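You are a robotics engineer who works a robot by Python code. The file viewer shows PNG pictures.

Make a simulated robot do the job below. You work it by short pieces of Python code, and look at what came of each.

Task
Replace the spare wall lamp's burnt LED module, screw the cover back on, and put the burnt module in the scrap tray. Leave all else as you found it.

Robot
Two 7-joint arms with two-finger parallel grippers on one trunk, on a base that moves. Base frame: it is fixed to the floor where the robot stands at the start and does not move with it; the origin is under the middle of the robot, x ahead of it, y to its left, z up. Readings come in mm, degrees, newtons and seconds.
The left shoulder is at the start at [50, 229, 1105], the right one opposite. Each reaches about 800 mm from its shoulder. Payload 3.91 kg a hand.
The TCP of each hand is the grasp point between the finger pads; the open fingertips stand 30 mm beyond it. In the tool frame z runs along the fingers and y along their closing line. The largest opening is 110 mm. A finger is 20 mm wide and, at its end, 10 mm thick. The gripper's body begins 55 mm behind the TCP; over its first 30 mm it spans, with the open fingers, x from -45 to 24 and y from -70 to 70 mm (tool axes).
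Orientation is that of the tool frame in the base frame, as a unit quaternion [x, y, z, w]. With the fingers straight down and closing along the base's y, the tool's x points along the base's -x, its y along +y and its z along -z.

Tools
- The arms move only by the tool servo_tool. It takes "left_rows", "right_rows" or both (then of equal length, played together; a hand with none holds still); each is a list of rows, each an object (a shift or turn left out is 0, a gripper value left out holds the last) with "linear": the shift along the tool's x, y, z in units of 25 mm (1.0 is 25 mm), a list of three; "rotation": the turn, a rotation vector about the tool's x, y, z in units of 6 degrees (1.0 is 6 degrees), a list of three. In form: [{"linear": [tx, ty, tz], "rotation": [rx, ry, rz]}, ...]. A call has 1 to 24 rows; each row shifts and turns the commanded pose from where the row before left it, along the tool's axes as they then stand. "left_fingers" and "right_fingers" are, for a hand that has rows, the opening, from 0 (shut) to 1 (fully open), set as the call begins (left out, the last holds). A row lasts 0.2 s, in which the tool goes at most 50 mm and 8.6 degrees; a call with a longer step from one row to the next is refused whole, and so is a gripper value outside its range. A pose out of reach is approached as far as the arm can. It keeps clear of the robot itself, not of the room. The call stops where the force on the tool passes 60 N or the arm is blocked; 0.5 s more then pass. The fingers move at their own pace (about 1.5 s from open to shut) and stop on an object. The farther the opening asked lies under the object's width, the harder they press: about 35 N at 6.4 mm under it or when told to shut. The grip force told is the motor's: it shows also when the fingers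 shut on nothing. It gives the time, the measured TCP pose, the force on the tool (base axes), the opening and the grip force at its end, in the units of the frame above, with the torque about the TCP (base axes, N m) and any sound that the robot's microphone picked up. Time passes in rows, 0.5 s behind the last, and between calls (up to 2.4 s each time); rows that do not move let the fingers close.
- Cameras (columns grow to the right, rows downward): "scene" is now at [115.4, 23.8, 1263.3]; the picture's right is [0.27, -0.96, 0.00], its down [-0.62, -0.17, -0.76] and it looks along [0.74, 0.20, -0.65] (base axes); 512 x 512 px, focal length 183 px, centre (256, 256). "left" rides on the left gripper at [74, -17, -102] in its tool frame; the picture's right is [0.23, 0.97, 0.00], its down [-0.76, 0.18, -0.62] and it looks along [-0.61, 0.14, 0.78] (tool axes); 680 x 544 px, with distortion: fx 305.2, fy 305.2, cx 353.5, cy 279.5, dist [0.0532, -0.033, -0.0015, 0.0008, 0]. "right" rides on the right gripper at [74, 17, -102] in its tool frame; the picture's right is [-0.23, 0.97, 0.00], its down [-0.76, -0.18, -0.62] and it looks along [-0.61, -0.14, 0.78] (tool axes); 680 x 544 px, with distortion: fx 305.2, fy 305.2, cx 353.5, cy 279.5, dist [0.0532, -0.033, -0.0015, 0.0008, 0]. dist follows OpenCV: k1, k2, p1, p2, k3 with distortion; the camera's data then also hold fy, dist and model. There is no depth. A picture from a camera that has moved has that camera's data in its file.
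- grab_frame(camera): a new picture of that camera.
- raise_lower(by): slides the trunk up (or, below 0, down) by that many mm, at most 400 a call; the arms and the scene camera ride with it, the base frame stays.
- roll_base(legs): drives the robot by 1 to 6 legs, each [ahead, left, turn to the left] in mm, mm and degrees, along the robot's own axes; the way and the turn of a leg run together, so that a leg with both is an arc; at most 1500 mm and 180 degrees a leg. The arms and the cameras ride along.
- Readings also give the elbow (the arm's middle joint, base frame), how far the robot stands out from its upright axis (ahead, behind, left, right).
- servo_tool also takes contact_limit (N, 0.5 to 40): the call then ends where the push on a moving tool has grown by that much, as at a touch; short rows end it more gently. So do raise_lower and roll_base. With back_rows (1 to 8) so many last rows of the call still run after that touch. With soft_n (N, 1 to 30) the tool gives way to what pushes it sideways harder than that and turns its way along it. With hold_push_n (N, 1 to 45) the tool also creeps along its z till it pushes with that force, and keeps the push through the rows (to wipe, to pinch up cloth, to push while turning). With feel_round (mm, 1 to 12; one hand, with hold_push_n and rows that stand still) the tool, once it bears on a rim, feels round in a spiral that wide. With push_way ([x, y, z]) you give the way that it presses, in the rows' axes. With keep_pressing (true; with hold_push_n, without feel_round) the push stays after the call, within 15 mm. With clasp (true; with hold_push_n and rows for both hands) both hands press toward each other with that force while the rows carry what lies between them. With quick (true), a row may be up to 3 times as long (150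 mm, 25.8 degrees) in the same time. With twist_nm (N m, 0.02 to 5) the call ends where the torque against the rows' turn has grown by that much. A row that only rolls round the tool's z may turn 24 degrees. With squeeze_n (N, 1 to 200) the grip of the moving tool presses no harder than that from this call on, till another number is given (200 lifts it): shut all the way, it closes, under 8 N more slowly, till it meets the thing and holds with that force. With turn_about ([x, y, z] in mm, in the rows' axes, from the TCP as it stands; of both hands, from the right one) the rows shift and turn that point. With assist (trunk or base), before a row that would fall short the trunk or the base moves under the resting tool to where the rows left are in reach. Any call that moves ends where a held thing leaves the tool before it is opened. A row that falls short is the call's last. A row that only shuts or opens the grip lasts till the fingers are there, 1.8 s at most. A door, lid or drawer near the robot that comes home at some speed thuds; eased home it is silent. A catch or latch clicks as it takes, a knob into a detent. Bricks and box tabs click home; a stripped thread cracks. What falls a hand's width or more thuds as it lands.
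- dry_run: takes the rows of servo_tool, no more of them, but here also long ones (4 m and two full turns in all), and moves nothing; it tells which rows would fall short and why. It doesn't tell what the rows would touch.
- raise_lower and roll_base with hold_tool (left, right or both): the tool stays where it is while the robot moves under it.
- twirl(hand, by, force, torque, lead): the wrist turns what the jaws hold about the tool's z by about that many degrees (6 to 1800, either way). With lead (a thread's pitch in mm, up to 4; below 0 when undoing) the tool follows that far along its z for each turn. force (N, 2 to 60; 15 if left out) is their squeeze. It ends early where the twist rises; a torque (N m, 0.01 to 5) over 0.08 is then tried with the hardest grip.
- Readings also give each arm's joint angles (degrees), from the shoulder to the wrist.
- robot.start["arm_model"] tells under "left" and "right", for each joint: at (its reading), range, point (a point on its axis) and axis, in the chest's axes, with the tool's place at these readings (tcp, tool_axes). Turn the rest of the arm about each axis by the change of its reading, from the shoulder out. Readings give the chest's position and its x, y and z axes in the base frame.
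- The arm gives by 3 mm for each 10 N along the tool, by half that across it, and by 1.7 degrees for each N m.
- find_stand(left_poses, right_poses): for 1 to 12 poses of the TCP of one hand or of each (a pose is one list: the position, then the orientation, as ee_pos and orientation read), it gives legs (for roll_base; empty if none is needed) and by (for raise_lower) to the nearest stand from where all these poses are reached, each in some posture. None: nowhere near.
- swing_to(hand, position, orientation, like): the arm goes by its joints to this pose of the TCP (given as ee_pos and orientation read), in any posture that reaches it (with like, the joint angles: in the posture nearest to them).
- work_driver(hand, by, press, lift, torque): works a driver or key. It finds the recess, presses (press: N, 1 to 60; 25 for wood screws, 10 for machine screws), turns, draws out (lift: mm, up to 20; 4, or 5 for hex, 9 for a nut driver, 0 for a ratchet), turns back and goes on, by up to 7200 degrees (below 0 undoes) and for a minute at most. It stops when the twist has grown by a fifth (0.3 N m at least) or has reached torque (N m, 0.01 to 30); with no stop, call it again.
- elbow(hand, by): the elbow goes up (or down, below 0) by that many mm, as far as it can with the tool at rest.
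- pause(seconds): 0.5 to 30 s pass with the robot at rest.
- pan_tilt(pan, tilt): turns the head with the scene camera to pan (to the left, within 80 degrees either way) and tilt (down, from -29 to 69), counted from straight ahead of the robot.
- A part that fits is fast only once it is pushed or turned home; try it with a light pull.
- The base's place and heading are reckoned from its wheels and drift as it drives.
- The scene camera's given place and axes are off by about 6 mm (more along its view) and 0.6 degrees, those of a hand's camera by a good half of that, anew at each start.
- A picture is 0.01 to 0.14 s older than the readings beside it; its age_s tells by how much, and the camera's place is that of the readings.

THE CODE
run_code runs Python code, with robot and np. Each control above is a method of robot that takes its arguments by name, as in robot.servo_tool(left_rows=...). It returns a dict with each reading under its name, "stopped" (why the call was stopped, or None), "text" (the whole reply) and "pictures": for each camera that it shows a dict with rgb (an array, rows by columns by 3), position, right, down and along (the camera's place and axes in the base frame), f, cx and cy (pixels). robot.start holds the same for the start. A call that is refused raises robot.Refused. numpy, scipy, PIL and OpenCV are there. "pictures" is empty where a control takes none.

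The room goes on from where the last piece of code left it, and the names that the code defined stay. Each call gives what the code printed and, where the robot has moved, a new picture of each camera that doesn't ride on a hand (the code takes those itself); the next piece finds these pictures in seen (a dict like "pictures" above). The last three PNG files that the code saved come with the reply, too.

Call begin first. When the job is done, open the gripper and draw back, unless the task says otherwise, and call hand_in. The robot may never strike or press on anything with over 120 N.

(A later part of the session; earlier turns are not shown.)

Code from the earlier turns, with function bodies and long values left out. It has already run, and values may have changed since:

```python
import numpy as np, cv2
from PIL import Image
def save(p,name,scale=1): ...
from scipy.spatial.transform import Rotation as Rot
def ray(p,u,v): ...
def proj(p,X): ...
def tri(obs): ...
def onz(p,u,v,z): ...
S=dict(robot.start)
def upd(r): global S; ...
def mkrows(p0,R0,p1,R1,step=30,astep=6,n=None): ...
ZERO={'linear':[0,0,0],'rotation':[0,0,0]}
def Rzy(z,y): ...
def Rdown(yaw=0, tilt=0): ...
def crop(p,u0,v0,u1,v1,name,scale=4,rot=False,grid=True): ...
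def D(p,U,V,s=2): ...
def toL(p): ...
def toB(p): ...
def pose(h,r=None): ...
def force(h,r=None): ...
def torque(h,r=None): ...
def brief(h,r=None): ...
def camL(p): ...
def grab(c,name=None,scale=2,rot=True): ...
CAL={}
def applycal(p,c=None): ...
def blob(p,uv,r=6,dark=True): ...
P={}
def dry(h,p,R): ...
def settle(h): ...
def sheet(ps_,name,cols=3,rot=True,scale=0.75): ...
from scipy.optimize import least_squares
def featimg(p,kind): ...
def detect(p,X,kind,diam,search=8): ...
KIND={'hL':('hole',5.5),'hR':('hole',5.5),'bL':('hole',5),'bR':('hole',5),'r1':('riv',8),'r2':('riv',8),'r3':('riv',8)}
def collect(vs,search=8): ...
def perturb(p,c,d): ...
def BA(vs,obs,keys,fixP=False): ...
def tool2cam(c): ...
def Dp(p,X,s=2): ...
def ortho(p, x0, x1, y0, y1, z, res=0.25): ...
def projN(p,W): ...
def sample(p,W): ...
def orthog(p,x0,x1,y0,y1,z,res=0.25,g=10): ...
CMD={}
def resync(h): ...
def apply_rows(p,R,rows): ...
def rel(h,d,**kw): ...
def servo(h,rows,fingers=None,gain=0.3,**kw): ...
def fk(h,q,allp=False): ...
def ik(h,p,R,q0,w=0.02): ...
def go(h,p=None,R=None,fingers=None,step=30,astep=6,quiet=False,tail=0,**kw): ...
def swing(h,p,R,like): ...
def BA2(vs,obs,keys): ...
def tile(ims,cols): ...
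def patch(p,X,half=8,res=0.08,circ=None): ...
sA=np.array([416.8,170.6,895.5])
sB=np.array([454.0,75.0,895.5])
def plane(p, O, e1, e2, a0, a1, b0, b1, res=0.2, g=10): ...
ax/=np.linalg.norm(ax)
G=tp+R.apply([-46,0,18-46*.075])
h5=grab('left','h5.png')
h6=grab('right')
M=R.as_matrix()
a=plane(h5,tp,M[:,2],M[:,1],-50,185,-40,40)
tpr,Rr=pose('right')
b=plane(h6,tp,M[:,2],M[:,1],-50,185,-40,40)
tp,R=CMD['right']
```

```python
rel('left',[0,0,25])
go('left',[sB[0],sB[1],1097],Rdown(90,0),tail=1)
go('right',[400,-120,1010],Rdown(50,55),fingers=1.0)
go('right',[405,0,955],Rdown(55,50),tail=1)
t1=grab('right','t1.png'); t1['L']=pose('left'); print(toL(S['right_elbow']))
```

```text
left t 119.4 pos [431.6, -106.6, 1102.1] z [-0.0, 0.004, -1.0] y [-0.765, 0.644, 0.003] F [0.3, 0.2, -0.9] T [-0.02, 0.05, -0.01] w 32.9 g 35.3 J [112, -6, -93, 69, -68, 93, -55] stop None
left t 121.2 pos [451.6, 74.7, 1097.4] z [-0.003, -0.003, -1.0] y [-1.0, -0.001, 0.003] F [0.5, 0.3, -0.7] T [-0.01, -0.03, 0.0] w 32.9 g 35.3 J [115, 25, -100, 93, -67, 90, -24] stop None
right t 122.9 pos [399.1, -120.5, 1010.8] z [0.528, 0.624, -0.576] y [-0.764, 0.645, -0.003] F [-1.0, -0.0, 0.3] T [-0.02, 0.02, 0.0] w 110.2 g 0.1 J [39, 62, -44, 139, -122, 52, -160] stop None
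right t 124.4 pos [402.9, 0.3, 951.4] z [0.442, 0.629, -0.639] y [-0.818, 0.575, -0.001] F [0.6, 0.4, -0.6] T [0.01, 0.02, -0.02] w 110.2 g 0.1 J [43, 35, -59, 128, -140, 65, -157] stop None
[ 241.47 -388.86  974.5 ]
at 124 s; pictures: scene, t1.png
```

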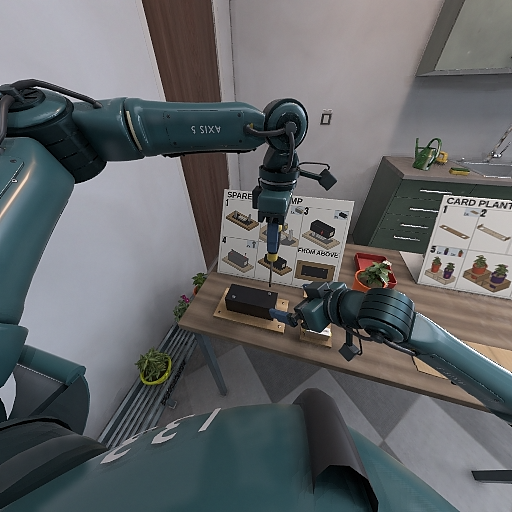

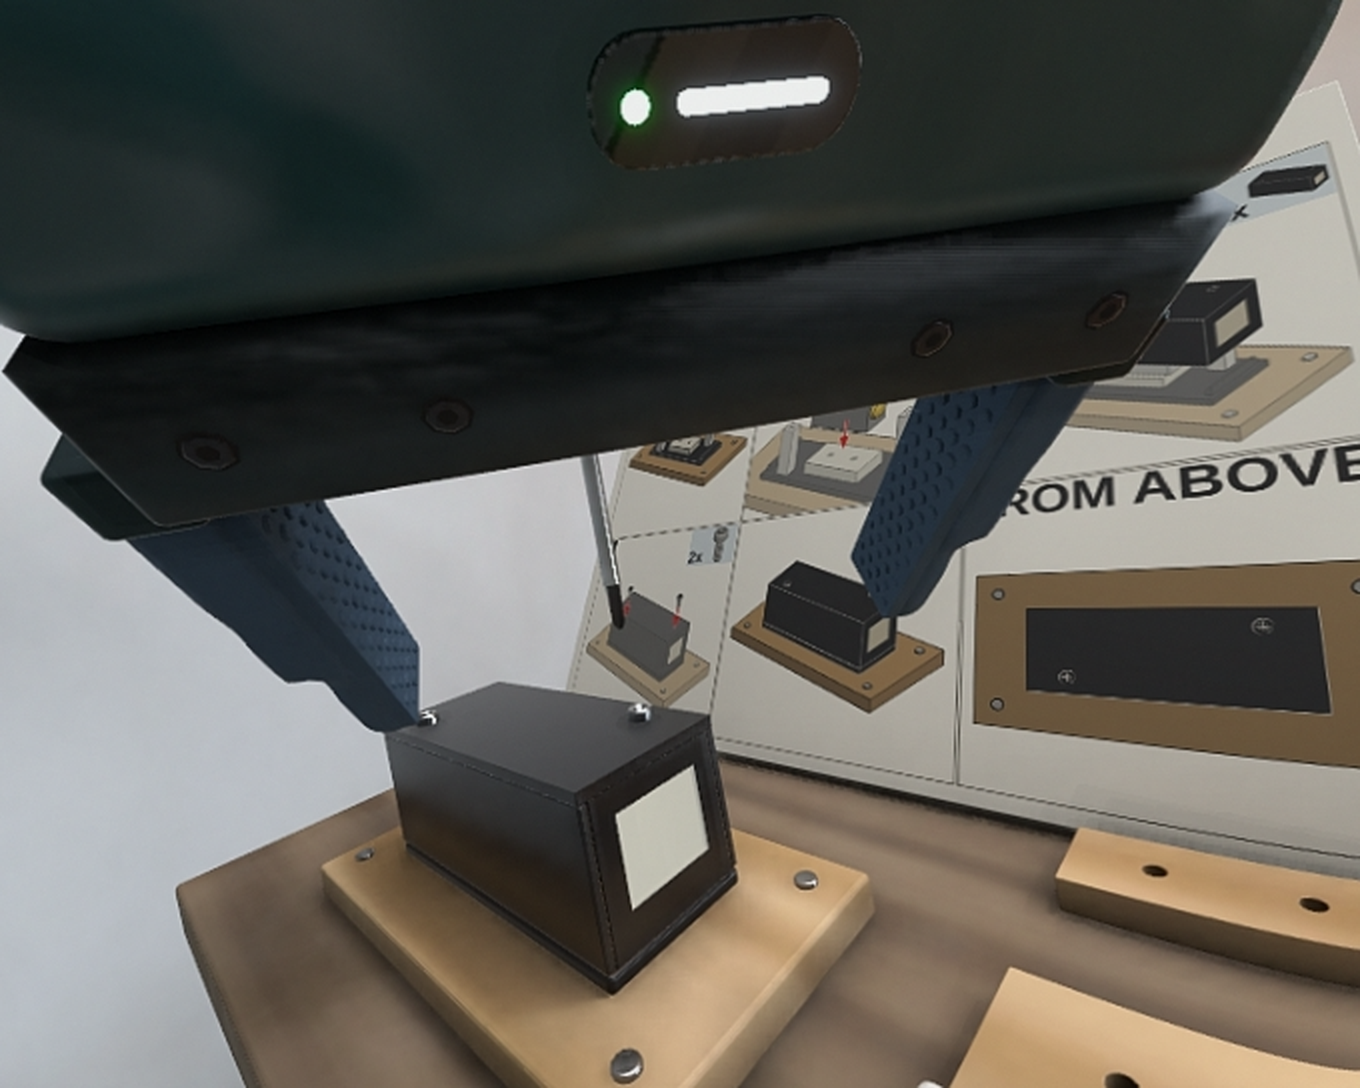

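```python
def localize(p,keys=None,search=6,verbose=True):
    ob=[]
    for k,(kind,dm) in KIND.items():
        if keys and k not in keys: continue
        uv=detect(p,P[k],kind,dm,search)
        if uv is not None and np.linalg.norm(uv-proj(p,P[k]))<5: ob.append((k,uv))
    c=CAL[p['cam']]
    if not ob: 
        if verbose: print('no landmarks')
        return dict(p,d=np.zeros(6))
    def res(d):
        q=perturb(p,c,d); return np.r_[np.concatenate([(proj(q,P[k])-uv)/0.25 for k,uv in ob]),d[:3]/0.8,d[3:]/np.radians(.1)]
    s=least_squares(res,np.zeros(6),loss='soft_l1',f_scale=2,x_scale='jac')
    q=perturb(p,c,s.x); q['d']=s.x
    q['tcp_true']=(p['tcp'][0]+s.x[:3],Rot.from_rotvec(s.x[3:])*p['tcp'][1])
    if verbose: print('loc',[k for k,_ in ob],'d',s.x[:3],np.degrees(s.x[3:]),'res',np.abs(s.fun[:2*len(ob)]*.25).max().round(2))
    return q
def side(p,X,w=15,up=45,dn=10,res=0.1):
    # vertical plane through X, facing the camera
    v=np.array(X)-p['position']; v[2]=0; v/=np.linalg.norm(v); e1=np.cross(v,[0,0,1.])
    return plane(p,X,e1,[0,0,-1.],-w,w,-up,dn,res,g=5),e1
TT=[]
for yaw in (0,90,180):
    go('left',[sB[0],sB[1],1082],Rdown(yaw,0),tail=2)
    t=localize(grab('right')); l=localize(grab('left')); t['L']=pose('left'); TT.append((t,l))
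ims=[side(t,sB,up=60)[0] for t,l in TT]
Image.fromarray(np.hstack(ims)).save('o.png'); print(side(TT[0][0],sB)[1])
Image.fromarray(np.hstack([cv2.resize(np.ascontiguousarray(np.asarray(l['rgb']).astype(np.uint8)[110:210,305:405][::-1,::-1]),None,fx=5,fy=5,interpolation=cv2.INTER_CUBIC) for t,l in TT])).save('o2.png')
```

```text
left t 128.1 pos [453.1, 75.0, 1082.4] z [-0.0, 0.002, -1.0] y [-0.0, 1.0, 0.002] F [0.2, 0.2, -1.9] T [-0.02, -0.0, -0.01] w 32.9 g 34.6 J [108, 26, -92, 94, -74, 94, -112] stop None
loc ['bL', 'r1', 'r3'] d [-0.6   0.62  0.71] [0.06 0.01 0.11] res 0.14
loc ['hL', 'hR', 'bL', 'bR', 'r1', 'r2', 'r3'] d [-0.13 -1.68 -0.11] [-0.09  0.02 -0.12] res 0.18
left t 131.6 pos [453.5, 75.5, 1082.7] z [-0.007, -0.005, -1.0] y [-1.0, 0.002, 0.007] F [-1.2, -0.7, -0.7] T [0.0, 0.0, -0.03] w 32.9 g 35.2 J [114, 25, -100, 94, -68, 89, -24] stop None
loc ['bL', 'r1', 'r3'] d [-0.59  0.6   0.69] [0.05 0.01 0.12] res 0.15
loc ['r1', 'r2'] d [ 0.29 -0.81  0.05] [-0.05 -0.01 -0.04] res 0.2
left t 135.3 pos [453.5, 74.6, 1084.2] z [-0.004, -0.002, -1.0] y [-0.004, -1.0, 0.002] F [-0.2, -0.0, -0.6] T [0.02, 0.0, 0.0] w 32.9 g 35.1 J [122, 23, -112, 94, -61, 81, 63] stop None
loc ['bL', 'r1', 'r3'] d [-0.56  0.65  0.71] [0.05 0.01 0.1 ] res 0.13
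loc ['hL', 'hR', 'bR', 'r1', 'r2'] d [-0.29  0.25  0.01] [ 0.02  0.01 -0.04] res 0.18
[ 0.78 -0.63  0.  ]
at 135 s; pictures: scene, o.png, o2.png
```

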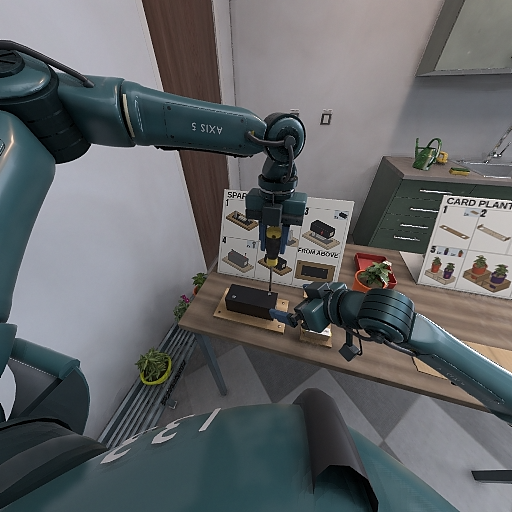

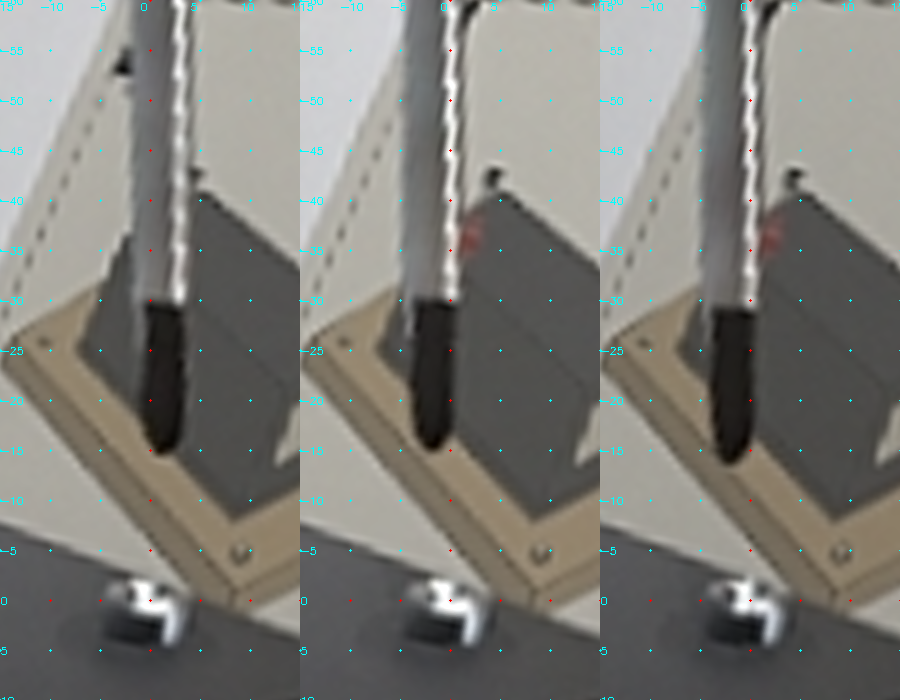

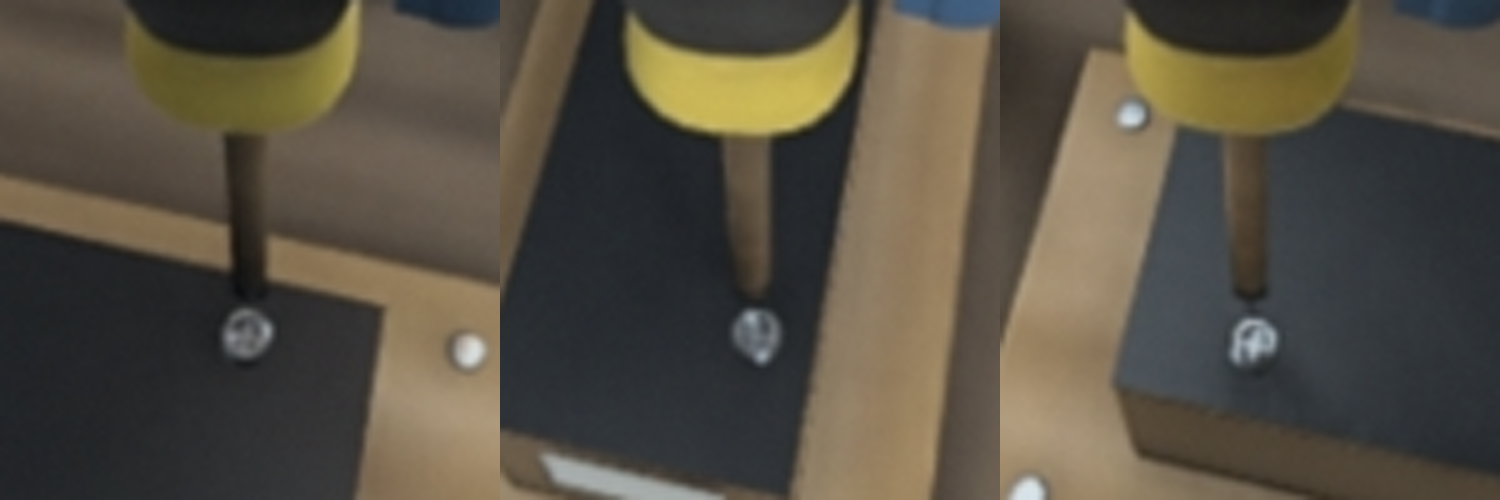

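```python
def intool(p,u,v,z):
    o,d=ray(p,u,v); tp,R=p.get('tcp_true',p['tcp']); o=R.inv().apply(o-tp); d=R.inv().apply(d); return o+d*(z-o[2])/d[2]
l=TT[2][1]
print(intool(l,404-(252.5/5-.5),209-(302/5-.5),172.3))
TIP=np.array([-1.5,0.5,172.3])
def aim(X,yaw,**kw):
    R=Rdown(yaw,0); return go('left',np.array(X)-R.apply(TIP),R,tail=2,**kw)
def look(X,name='o.png',up=35):
    t=localize(grab('right')); l=localize(grab('left'))
    tp,R=l.get('tcp_true',l['tcp']); tip=tp+R.apply(TIP); print('tip est',tip,'rel',tip-X)
    a,e1=side(t,X,w=20,up=up,dn=15); print('e1',e1,'lat est',(tip-X)@e1)
    b=ortho(l,X[0]-20,X[0]+20,X[1]-20,X[1]+20,X[2],0.08).copy()
    b=cv2.resize(b,(a.shape[0],a.shape[0])); n=a.shape[0]//2; cv2.drawMarker(b,(n,n),(255,0,0),cv2.MARKER_CROSS,9,1)
    Image.fromarray(np.hstack([a,b])).save(name)
    return t,l,tip
aim(sB+[0,0,14],90)
aim(sB+[0,0,5.5],90)
t,l,tip=look(sB)
```

```text
[ -1.17   0.13 172.3 ]
left t 138.8 pos [454.5, 73.6, 1081.0] z [-0.001, 0.006, -1.0] y [-1.0, -0.001, 0.001] F [-0.4, 0.5, -1.0] T [0.02, -0.02, 0.01] w 32.9 g 35.4 J [113, 25, -100, 94, -69, 89, -23] stop None
left t 139.7 pos [453.5, 71.3, 1073.4] z [0.001, 0.004, -1.0] y [-1.0, -0.001, -0.001] F [-0.9, 0.1, -0.3] T [-0.01, 0.01, -0.03] w 32.9 g 35.1 J [113, 25, -101, 94, -70, 88, -23] stop None
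loc ['bL', 'r1', 'r3'] d [-0.57  0.57  0.69] [0.06 0.01 0.12] res 0.16
loc ['r1', 'r2'] d [ 0.34 -0.53 -0.21] [-0.03 -0.02 -0.03] res 0.14
tip est [453.55  72.98 900.9 ] rel [-0.45 -2.02  5.4 ]
e1 [ 0.78 -0.63  0.  ] lat est 0.9166357627479121
at 140 s; pictures: scene, o.png
```

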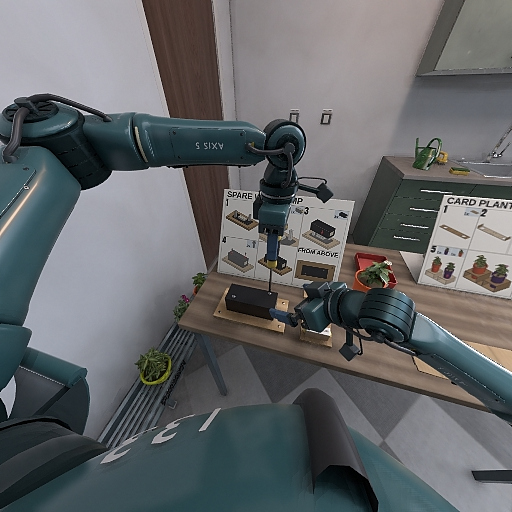

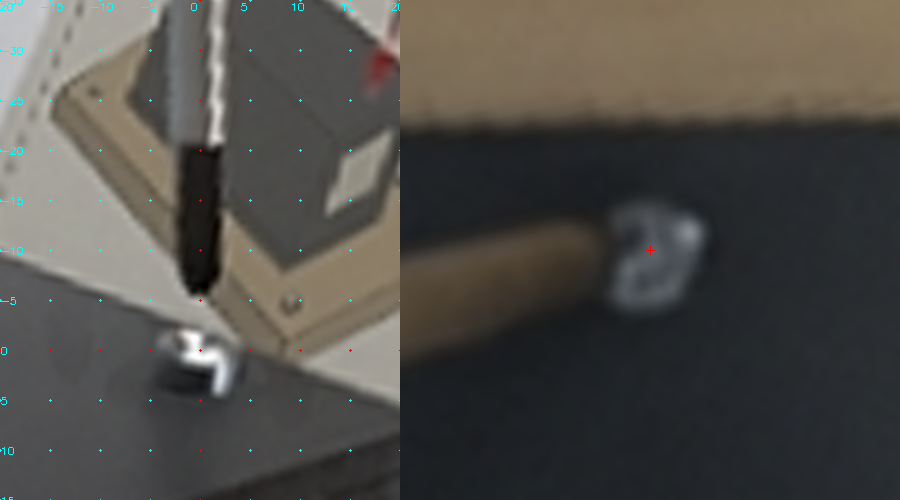

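```python
rel('left',[0.3,1.6,0],tail=2)
t,l,tip=look(sB,'o0.png')
print(np.linalg.norm((tip-sB)[:2]))
if np.linalg.norm((tip-sB)[:2])<1.5:
    r=upd(robot.work_driver(hand='left',by=-720,press=10,lift=4)); resync('left'); print(r['text']); brief('left')
    t,l,tip=look(sB)
```

```text
left t 140.4 pos [454.1, 74.6, 1074.1] z [0.001, 0.004, -1.0] y [-1.0, -0.001, -0.001] F [0.6, 0.5, -1.4] T [-0.05, -0.02, -0.02] w 32.9 g 34.6 J [113, 25, -101, 94, -70, 88, -23] stop None
loc ['bL', 'r1', 'r3'] d [-0.63  0.65  0.72] [0.06 0.02 0.11] res 0.15
loc ['r1', 'r2'] d [ 0.06 -0.2   0.09] [-0.01  0.   -0.03] res 0.12
tip est [453.86  76.64 901.9 ] rel [-0.14  1.64  6.4 ]
e1 [ 0.78 -0.63  0.  ] lat est -1.1391145561968175
1.6506968715941466
at 140 s; pictures: scene, o0.png
```

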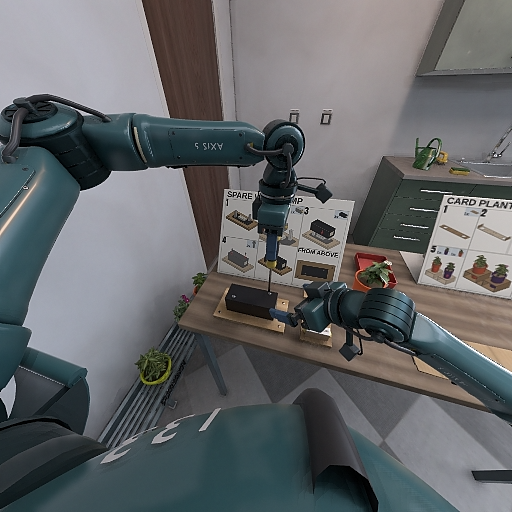

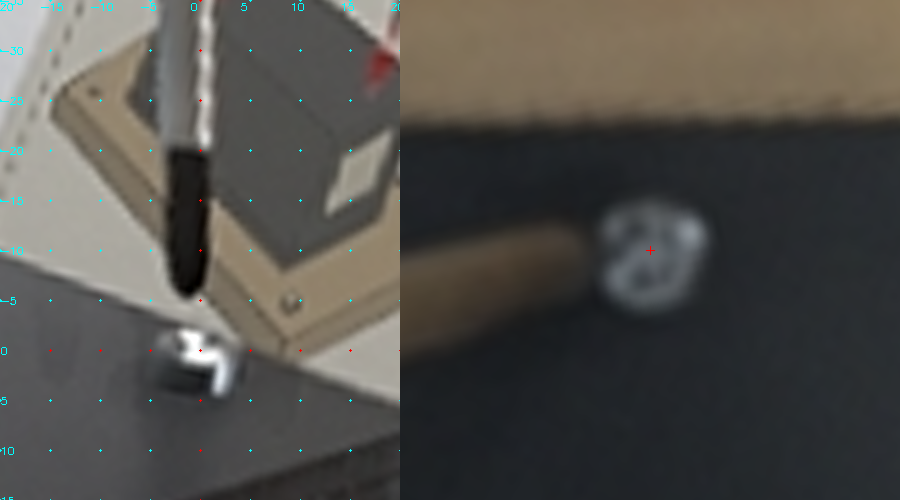

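```python
rel('left',[0.1,-0.5,0],tail=2)
r=upd(robot.work_driver(hand='left',by=-720,press=10,lift=4)); resync('left'); print(r['text']); brief('left')
print([k for k in r.keys()])
t,l,tip=look(sB)
```

```text
left t 141.1 pos [454.2, 74.5, 1074.2] z [0.001, 0.004, -1.0] y [-1.0, -0.001, -0.001] F [0.2, 0.4, -0.5] T [0.05, -0.02, 0.01] w 32.9 g 35.2 J [113, 25, -101, 94, -70, 88, -23] stop None
time: 205.1
left_ee_pos: [583.0, 94.9, 1069.0]
left_orientation: [0.989, 0.149, 0.006, -0.003]
left_force: [-0.7, 0.3, -1.6]
left_torque: [-0.03, 0.01, 0.0]
left_width: 32.8
left_gripper_force: 35.0
left_joint angles: [105.7, 26.0, -92.3, 95.2, -76.3, 93.6, 97.9]
left_elbow: [513.5, 387.3, 1237.3]
right_ee_pos: [518.1, 31.7, 951.3]
right_orientation: [-0.334, 0.841, 0.156, 0.395]
right_force: [0.3, 0.4, 0.7]
right_torque: [0.0, 0.0, 0.02]
right_width: 110.2
right_gripper_force: 0.0
right_joint angles: [43.4, 34.7, -59.3, 128.2, -139.5, 64.6, -156.9]
right_elbow: [278.1, -319.4, 974.4]
trunk travel left (down, up): [-378.0, 125.0]
robot x, y, heading: [123.3, 114.5, -11.6]
stands out: [533.0, 295.0, 405.0, 461.0]
chest position: [124.0, 110.0, 1160.4]
chest axes: [[0.9803, -0.1977, -0.0001], [0.1977, 0.9803, 0.0002], [0.0001, -0.0002, 1.0]]
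head pan, tilt: [15.4, 40.3]
turned: -718.0
left t 205.1 pos [454.2, 75.0, 1069.0] z [0.009, 0.01, -1.0] y [0.479, -0.878, -0.004] F [-0.7, 0.2, -1.6] T [-0.03, 0.0, 0.0] w 32.8 g 35.0 J [106, 26, -92, 95, -76, 94, 98] stop None
['stopped', 'text', 'time', 'left_ee_pos', 'left_orientation', 'left_force', 'left_torque', 'left_width', 'left_gripper_force', 'left_joint angles', 'left_elbow', 'right_ee_pos', 'right_orientation', 'right_force', 'right_torque', 'right_width', 'right_gripper_force', 'right_joint angles', 'right_elbow', 'trunk travel left (down, up)', 'robot x, y, heading', 'stands out', 'chest position', 'chest axes', 'head pan, tilt', 'turned', 'pictures']
loc ['bL', 'bR', 'r1', 'r3'] d [-0.56  0.61  0.7 ] [0.05 0.01 0.1 ] res 0.25
loc ['hL', 'bL', 'bR', 'r1'] d [-0.04 -0.14  0.41] [-0.03 -0.01 -0.02] res 0.2
tip est [454.69  75.24 897.11] rel [0.69 0.24 1.61]
e1 [ 0.78 -0.63  0.  ] lat est 0.3819290910817103
at 205 s; pictures: scene, o.png
```

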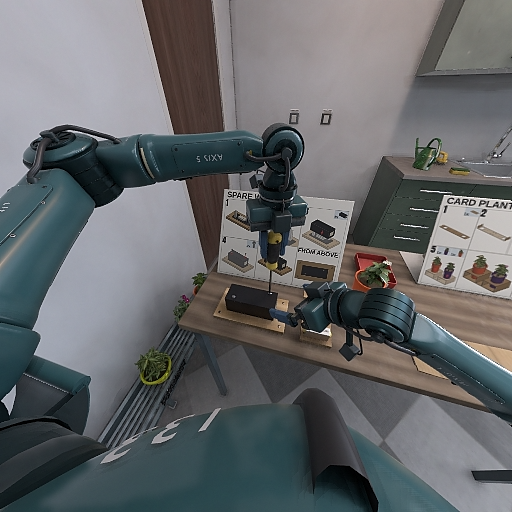

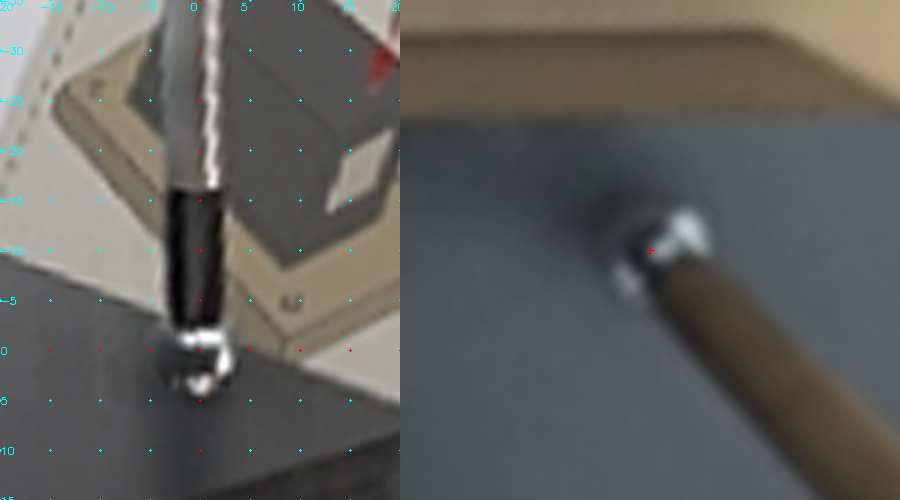

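```python
t0B=TT[1][0]
rel('left',[0,0,8],step=4,tail=1)
t,l,tip=look(sB)
Image.fromarray(np.hstack([side(t0B,sB,w=10,up=15,dn=8,res=0.04)[0],side(t,sB,w=10,up=15,dn=8,res=0.04)[0]])).save('o2.png')
```

```text
left t 205.8 pos [452.9, 76.7, 1077.5] z [0.011, 0.01, -1.0] y [0.479, -0.878, -0.004] F [-0.2, -0.2, -1.0] T [-0.01, -0.02, 0.02] w 32.8 g 35.4 J [106, 26, -92, 95, -76, 94, 98] stop None
loc ['bL', 'r1', 'r3'] d [-0.55  0.61  0.7 ] [0.06 0.01 0.12] res 0.16
loc ['hL', 'bL', 'bR', 'r1'] d [ 1.03 -0.83 -0.31] [-0.03 -0.05  0.03] res 0.15
tip est [454.91  76.47 904.88] rel [0.91 1.47 9.38]
e1 [ 0.78 -0.63  0.  ] lat est -0.209535600766654
at 206 s; pictures: scene, o.png, o2.png
```

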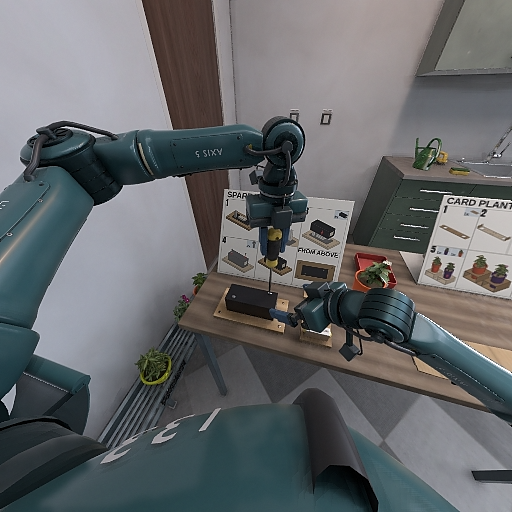

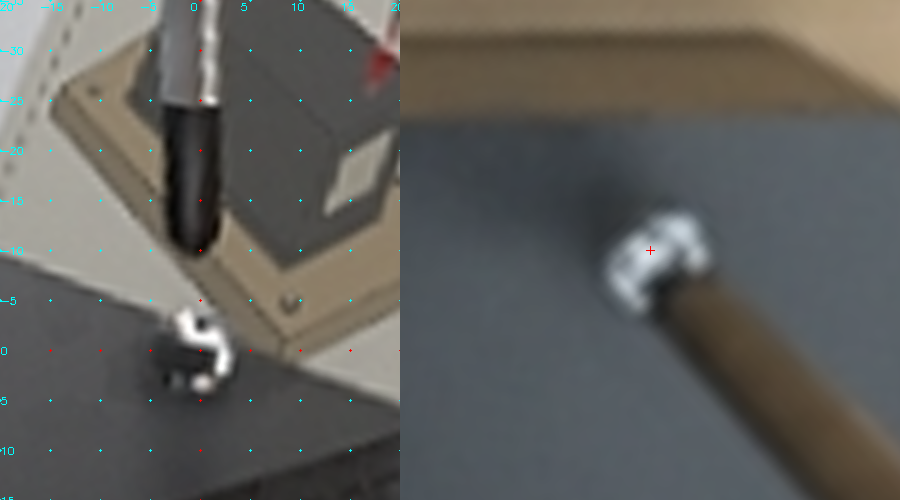

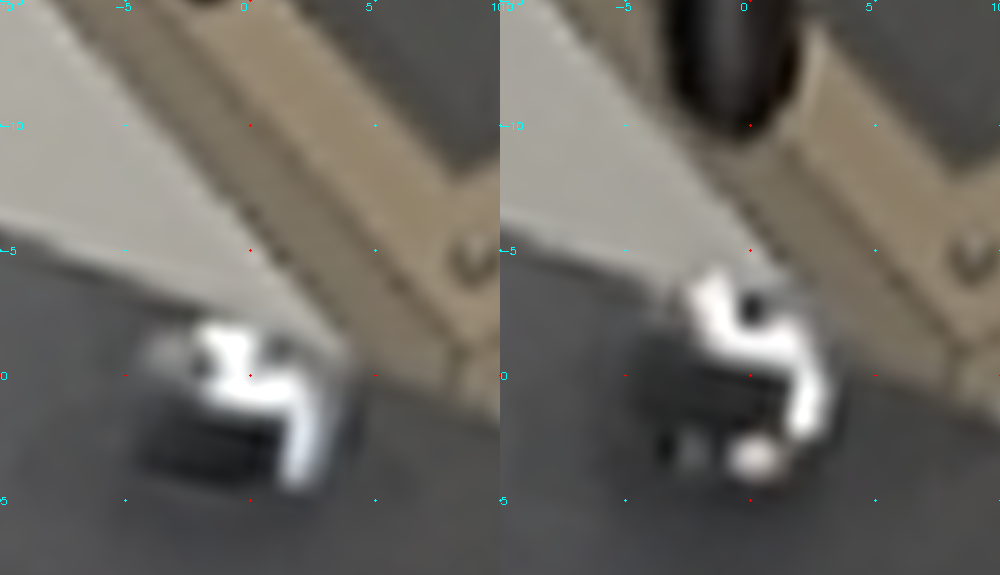

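```python
def tipnow():
    tp,R=pose('left'); return tp+R.apply(TIP)
def wd(by,press=10,lift=4,torque=None):
    kw={} if torque is None else {'torque':torque}
    t0=S['time']
    r=upd(robot.work_driver(hand='left',by=by,press=press,lift=lift,**kw)); resync('left')
    tx=r['text']; print('>>',tx[tx.find('head pan'):].split('\n',1)[1],'| dt',round(r['time']-t0,1),'tip',tipnow()); brief('left'); return r
aim(sB+[0,0,9],90); aim(sB+[0,0,7],90)
t,l,tip=look(sB,'o0.png')
r=wd(-1080)
t,l,tip=look(sB)
```

```text
left t 210.3 pos [454.0, 73.9, 1077.7] z [0.002, -0.004, -1.0] y [-1.0, -0.001, -0.002] F [-0.8, -0.1, -0.9] T [-0.02, -0.0, 0.01] w 32.8 g 34.6 J [100, 26, -84, 94, -80, 99, -20] stop None
left t 211.0 pos [454.1, 73.5, 1074.8] z [0.002, -0.004, -1.0] y [-1.0, -0.001, -0.002] F [0.1, 0.5, -0.8] T [0.01, -0.01, 0.01] w 32.8 g 35.2 J [100, 26, -84, 94, -80, 99, -20] stop None
loc ['bL', 'bR', 'r1', 'r3'] d [-0.57  0.62  0.76] [0.05 0.01 0.12] res 0.17
loc ['r1', 'r2'] d [ 0.43 -1.33  0.02] [-0.07 -0.02 -0.02] res 0.14
tip est [454.38  72.75 902.52] rel [ 0.38 -2.25  7.02]
e1 [ 0.78 -0.63  0.  ] lat est 1.6977988664100672
>> turned: -950.0 | dt 57.1 tip [454.43  76.57 903.39]
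left t 268.1 pos [453.7, 76.1, 1075.7] z [0.007, 0.011, -1.0] y [0.792, -0.611, -0.001] F [-1.1, 0.4, -1.2] T [-0.01, -0.0, -0.02] w 32.8 g 35.5 J [101, 26, -86, 95, -80, 98, 122] stop None
loc ['bL', 'r1', 'r3'] d [-0.63  0.68  0.65] [0.07 0.01 0.1 ] res 0.14
loc ['bL', 'bR', 'r1'] d [ 0.81 -0.89  0.36] [-0.07 -0.06 -0.03] res 0.14
tip est [455.41  75.46 903.75] rel [1.41 0.46 8.25]
e1 [ 0.78 -0.63  0.  ] lat est 0.8094678389849772
at 268 s; pictures: scene, o0.png, o.png
```

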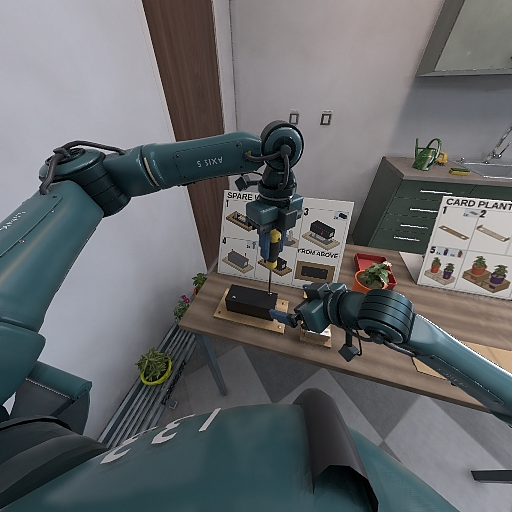

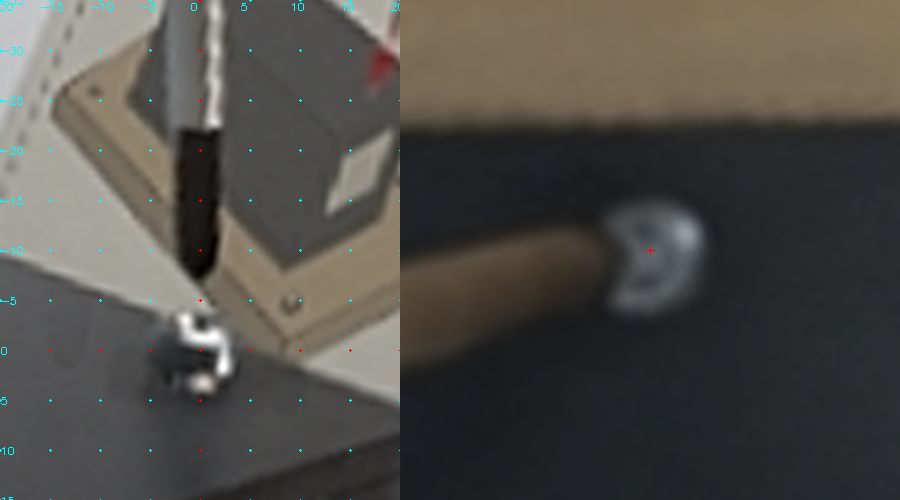

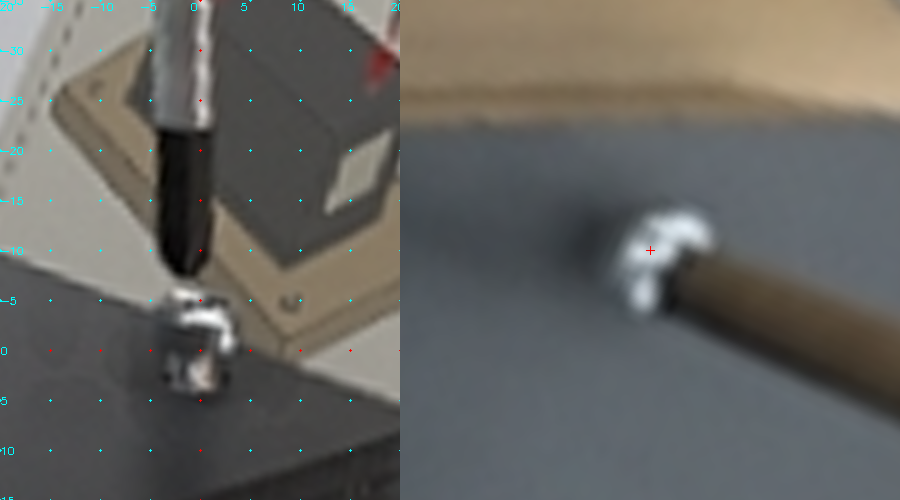

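```python
def zoomB(ts,X,name='o2.png'):
    Image.fromarray(np.hstack([side(t,X,w=8,up=22,dn=7,res=0.04)[0] for t in ts])).save(name)
tB=[t0B,t]
rel('left',[0,0,1.5],tail=1)
r=wd(-900)
t,l,tip=look(sB); tB.append(t); zoomB(tB,sB)
```

```text
left t 268.8 pos [453.5, 77.1, 1077.7] z [0.007, 0.011, -1.0] y [0.792, -0.611, -0.001] F [-0.1, -1.1, -1.1] T [0.03, 0.01, 0.0] w 32.8 g 35.1 J [101, 26, -86, 95, -80, 98, 122] stop None
>> turned: -383.0
stopped: it comes no further out | dt 56.9 tip [454.79  78.   902.3 ]
left t 325.7 pos [453.4, 77.0, 1074.6] z [0.009, 0.015, -1.0] y [0.91, -0.415, 0.002] F [-0.3, -0.5, -1.1] T [0.01, 0.01, 0.0] w 32.7 g 35.0 J [110, 26, -96, 94, -73, 92, 134] stop it comes no further out
loc ['bL', 'r1', 'r3'] d [-0.53  0.67  0.69] [0.06 0.01 0.09] res 0.13
loc ['bL', 'bR', 'r1'] d [-0.25  0.41 -0.13] [ 0.02  0.02 -0.02] res 0.08
tip est [454.49  78.49 902.17] rel [0.49 3.49 6.67]
e1 [ 0.78 -0.63  0.  ] lat est -1.8034467846932483
at 326 s; pictures: scene, o.png, o2.png
```

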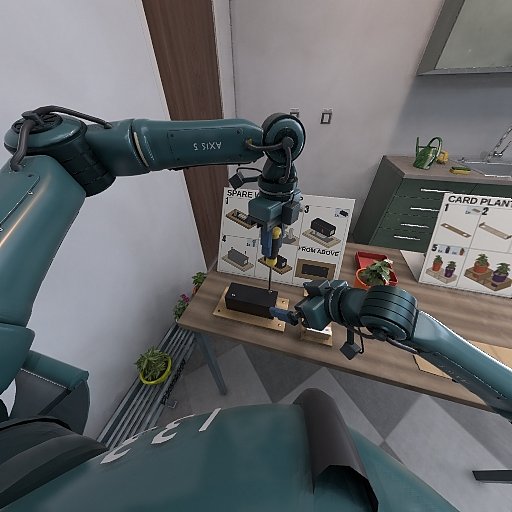

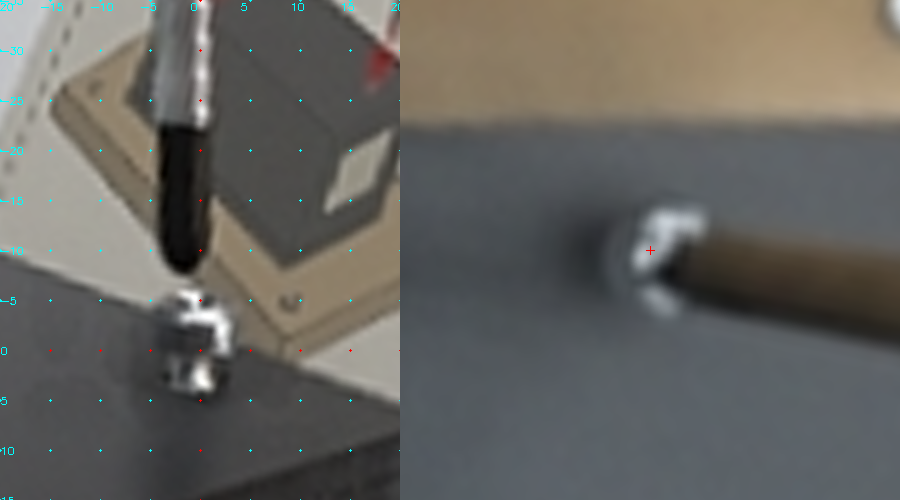

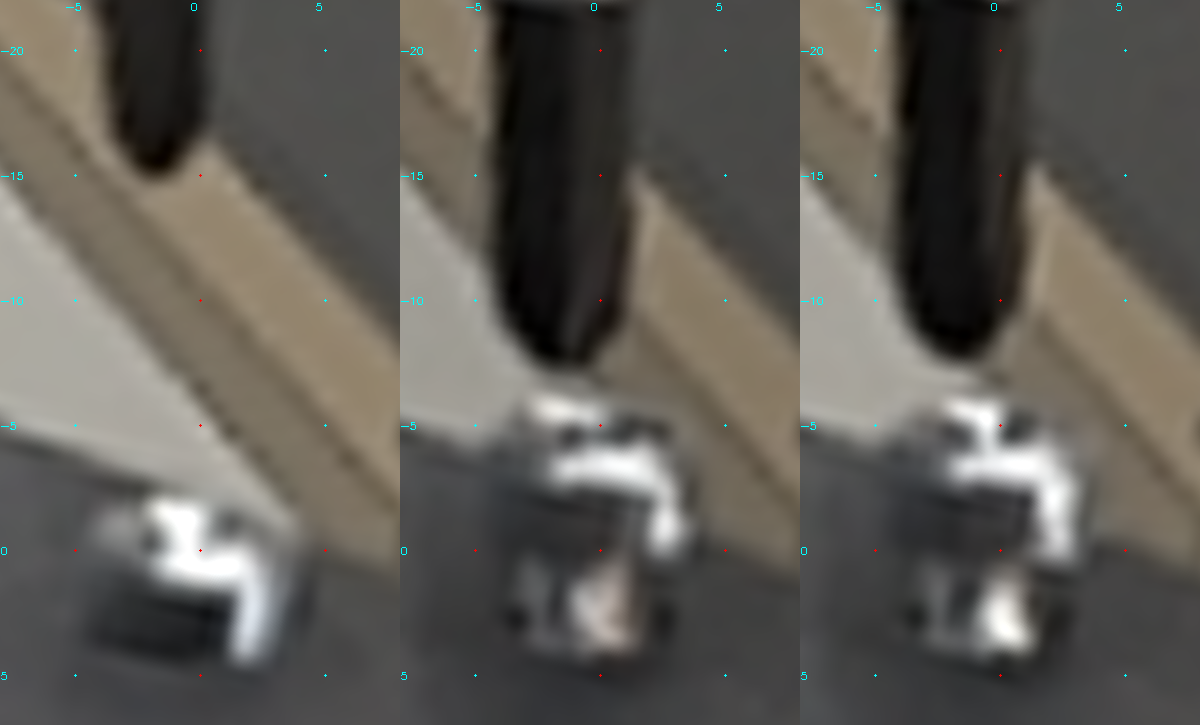

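```python
rel('left',[0,0,20],step=7)
aim(sB+[0,0,30],90)
aim(sA+[0,0,30],90)
go('right',[372,90,957],Rdown(55,48),tail=1)
aim(sA+[0,0,6],90,step=8)
t,l,tip=look(sA); tA=[t]; save(dict(rgb=np.asarray(t['rgb'])[::-1,::-1]),'t.png',2)
```

```text
left t 326.7 pos [452.2, 78.3, 1095.5] z [0.009, 0.015, -1.0] y [0.91, -0.415, 0.002] F [-0.4, -0.4, -2.6] T [-0.04, 0.01, -0.01] w 32.7 g 34.8 J [112, 25, -94, 93, -71, 94, 133] stop None
left t 332.7 pos [454.1, 73.0, 1099.1] z [-0.005, -0.003, -1.0] y [-1.0, -0.001, 0.005] F [0.3, -0.6, -0.5] T [0.0, 0.0, -0.01] w 32.7 g 35.1 J [102, 24, -82, 92, -78, 103, -20] stop None
left t 334.1 pos [417.8, 169.0, 1097.9] z [-0.003, -0.0, -1.0] y [-1.0, -0.004, 0.003] F [-0.9, 0.7, -1.8] T [-0.03, 0.0, 0.0] w 32.7 g 34.9 J [105, 44, -84, 107, -74, 102, -24] stop None
right t 335.4 pos [372.6, 89.9, 959.5] z [0.427, 0.607, -0.67] y [-0.817, 0.576, 0.001] F [0.6, 0.1, -0.1] T [0.0, -0.01, 0.0] w 110.2 g 0.0 J [48, 16, -66, 124, -149, 78, -147] stop None
left t 336.6 pos [418.4, 169.0, 1074.5] z [-0.003, -0.0, -1.0] y [-1.0, -0.004, 0.003] F [1.1, 0.6, -1.1] T [-0.01, 0.03, -0.02] w 32.7 g 35.1 J [102, 44, -85, 109, -77, 100, -24] stop None
loc ['r1', 'r3'] d [-1.16 -0.08  0.21] [ 0.04  0.05 -0.  ] res 0.09
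no landmarks
tip est [417.41 170.46 902.2 ] rel [ 0.61 -0.14  6.7 ]
e1 [ 0.8 -0.6  0. ] lat est 0.5773859439656757
at 337 s; pictures: scene, o.png, t.png
```

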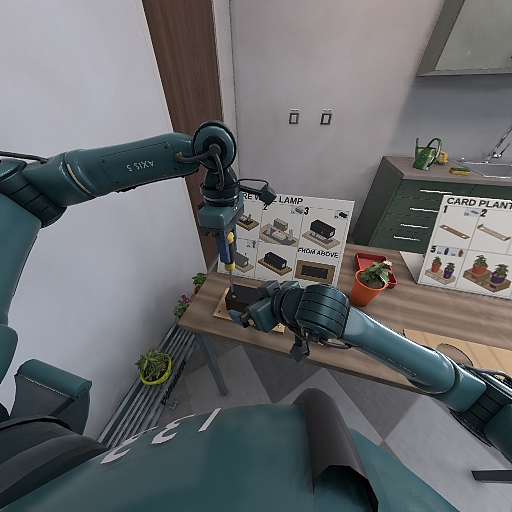

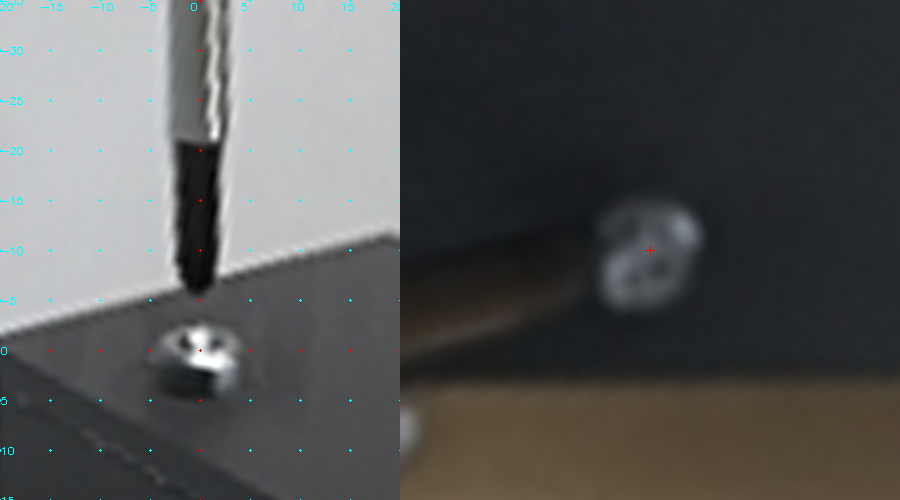

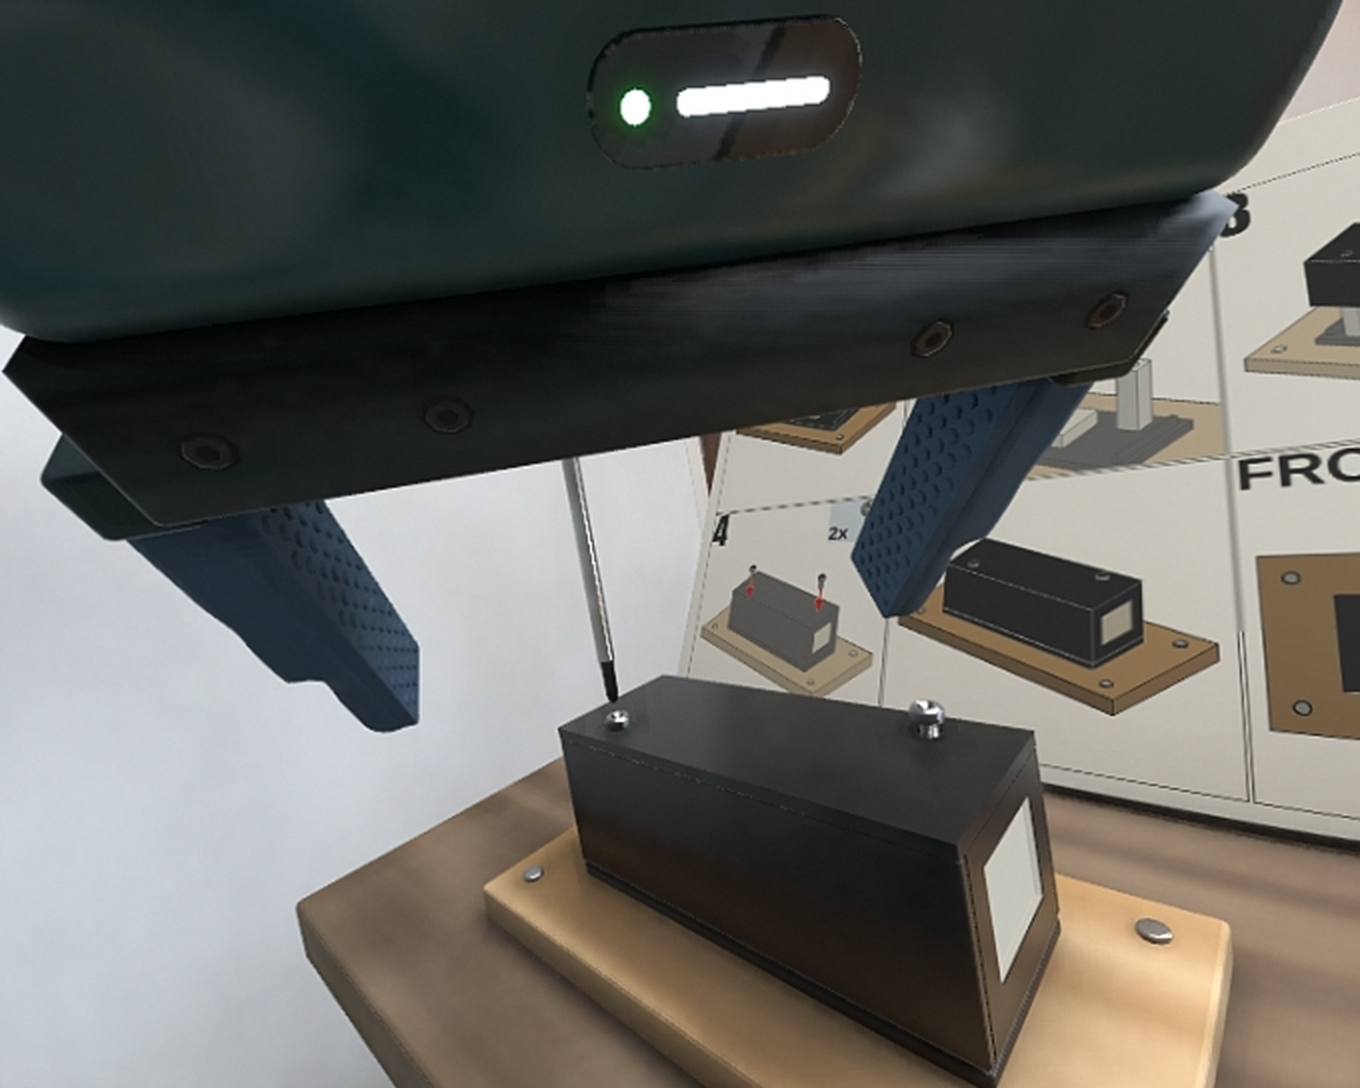

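```python
r=wd(-900)
t,l,tip=look(sA,'o0.png'); tA.append(t); zoomB(tA,sA)
```

```text
>> turned: -483.0 | dt 53.3 tip [417.1  172.09 899.21]
left t 389.9 pos [416.1, 170.1, 1071.5] z [0.006, 0.021, -1.0] y [0.942, -0.335, -0.002] F [0.3, -0.1, -1.3] T [-0.01, 0.01, 0.0] w 32.7 g 35.2 J [104, 44, -87, 110, -77, 99, 137] stop None
loc ['r1', 'r3'] d [-1.28 -0.02  0.28] [0.03 0.04 0.01] res 0.1
loc ['bL', 'r3'] d [ 0.1  -0.21  0.37] [-0.04 -0.02 -0.03] res 0.09
tip est [417.26 171.76 899.57] rel [0.46 1.16 4.07]
e1 [ 0.8 -0.6  0. ] lat est -0.33151361104979066
at 390 s; pictures: scene, o0.png, o2.png
```

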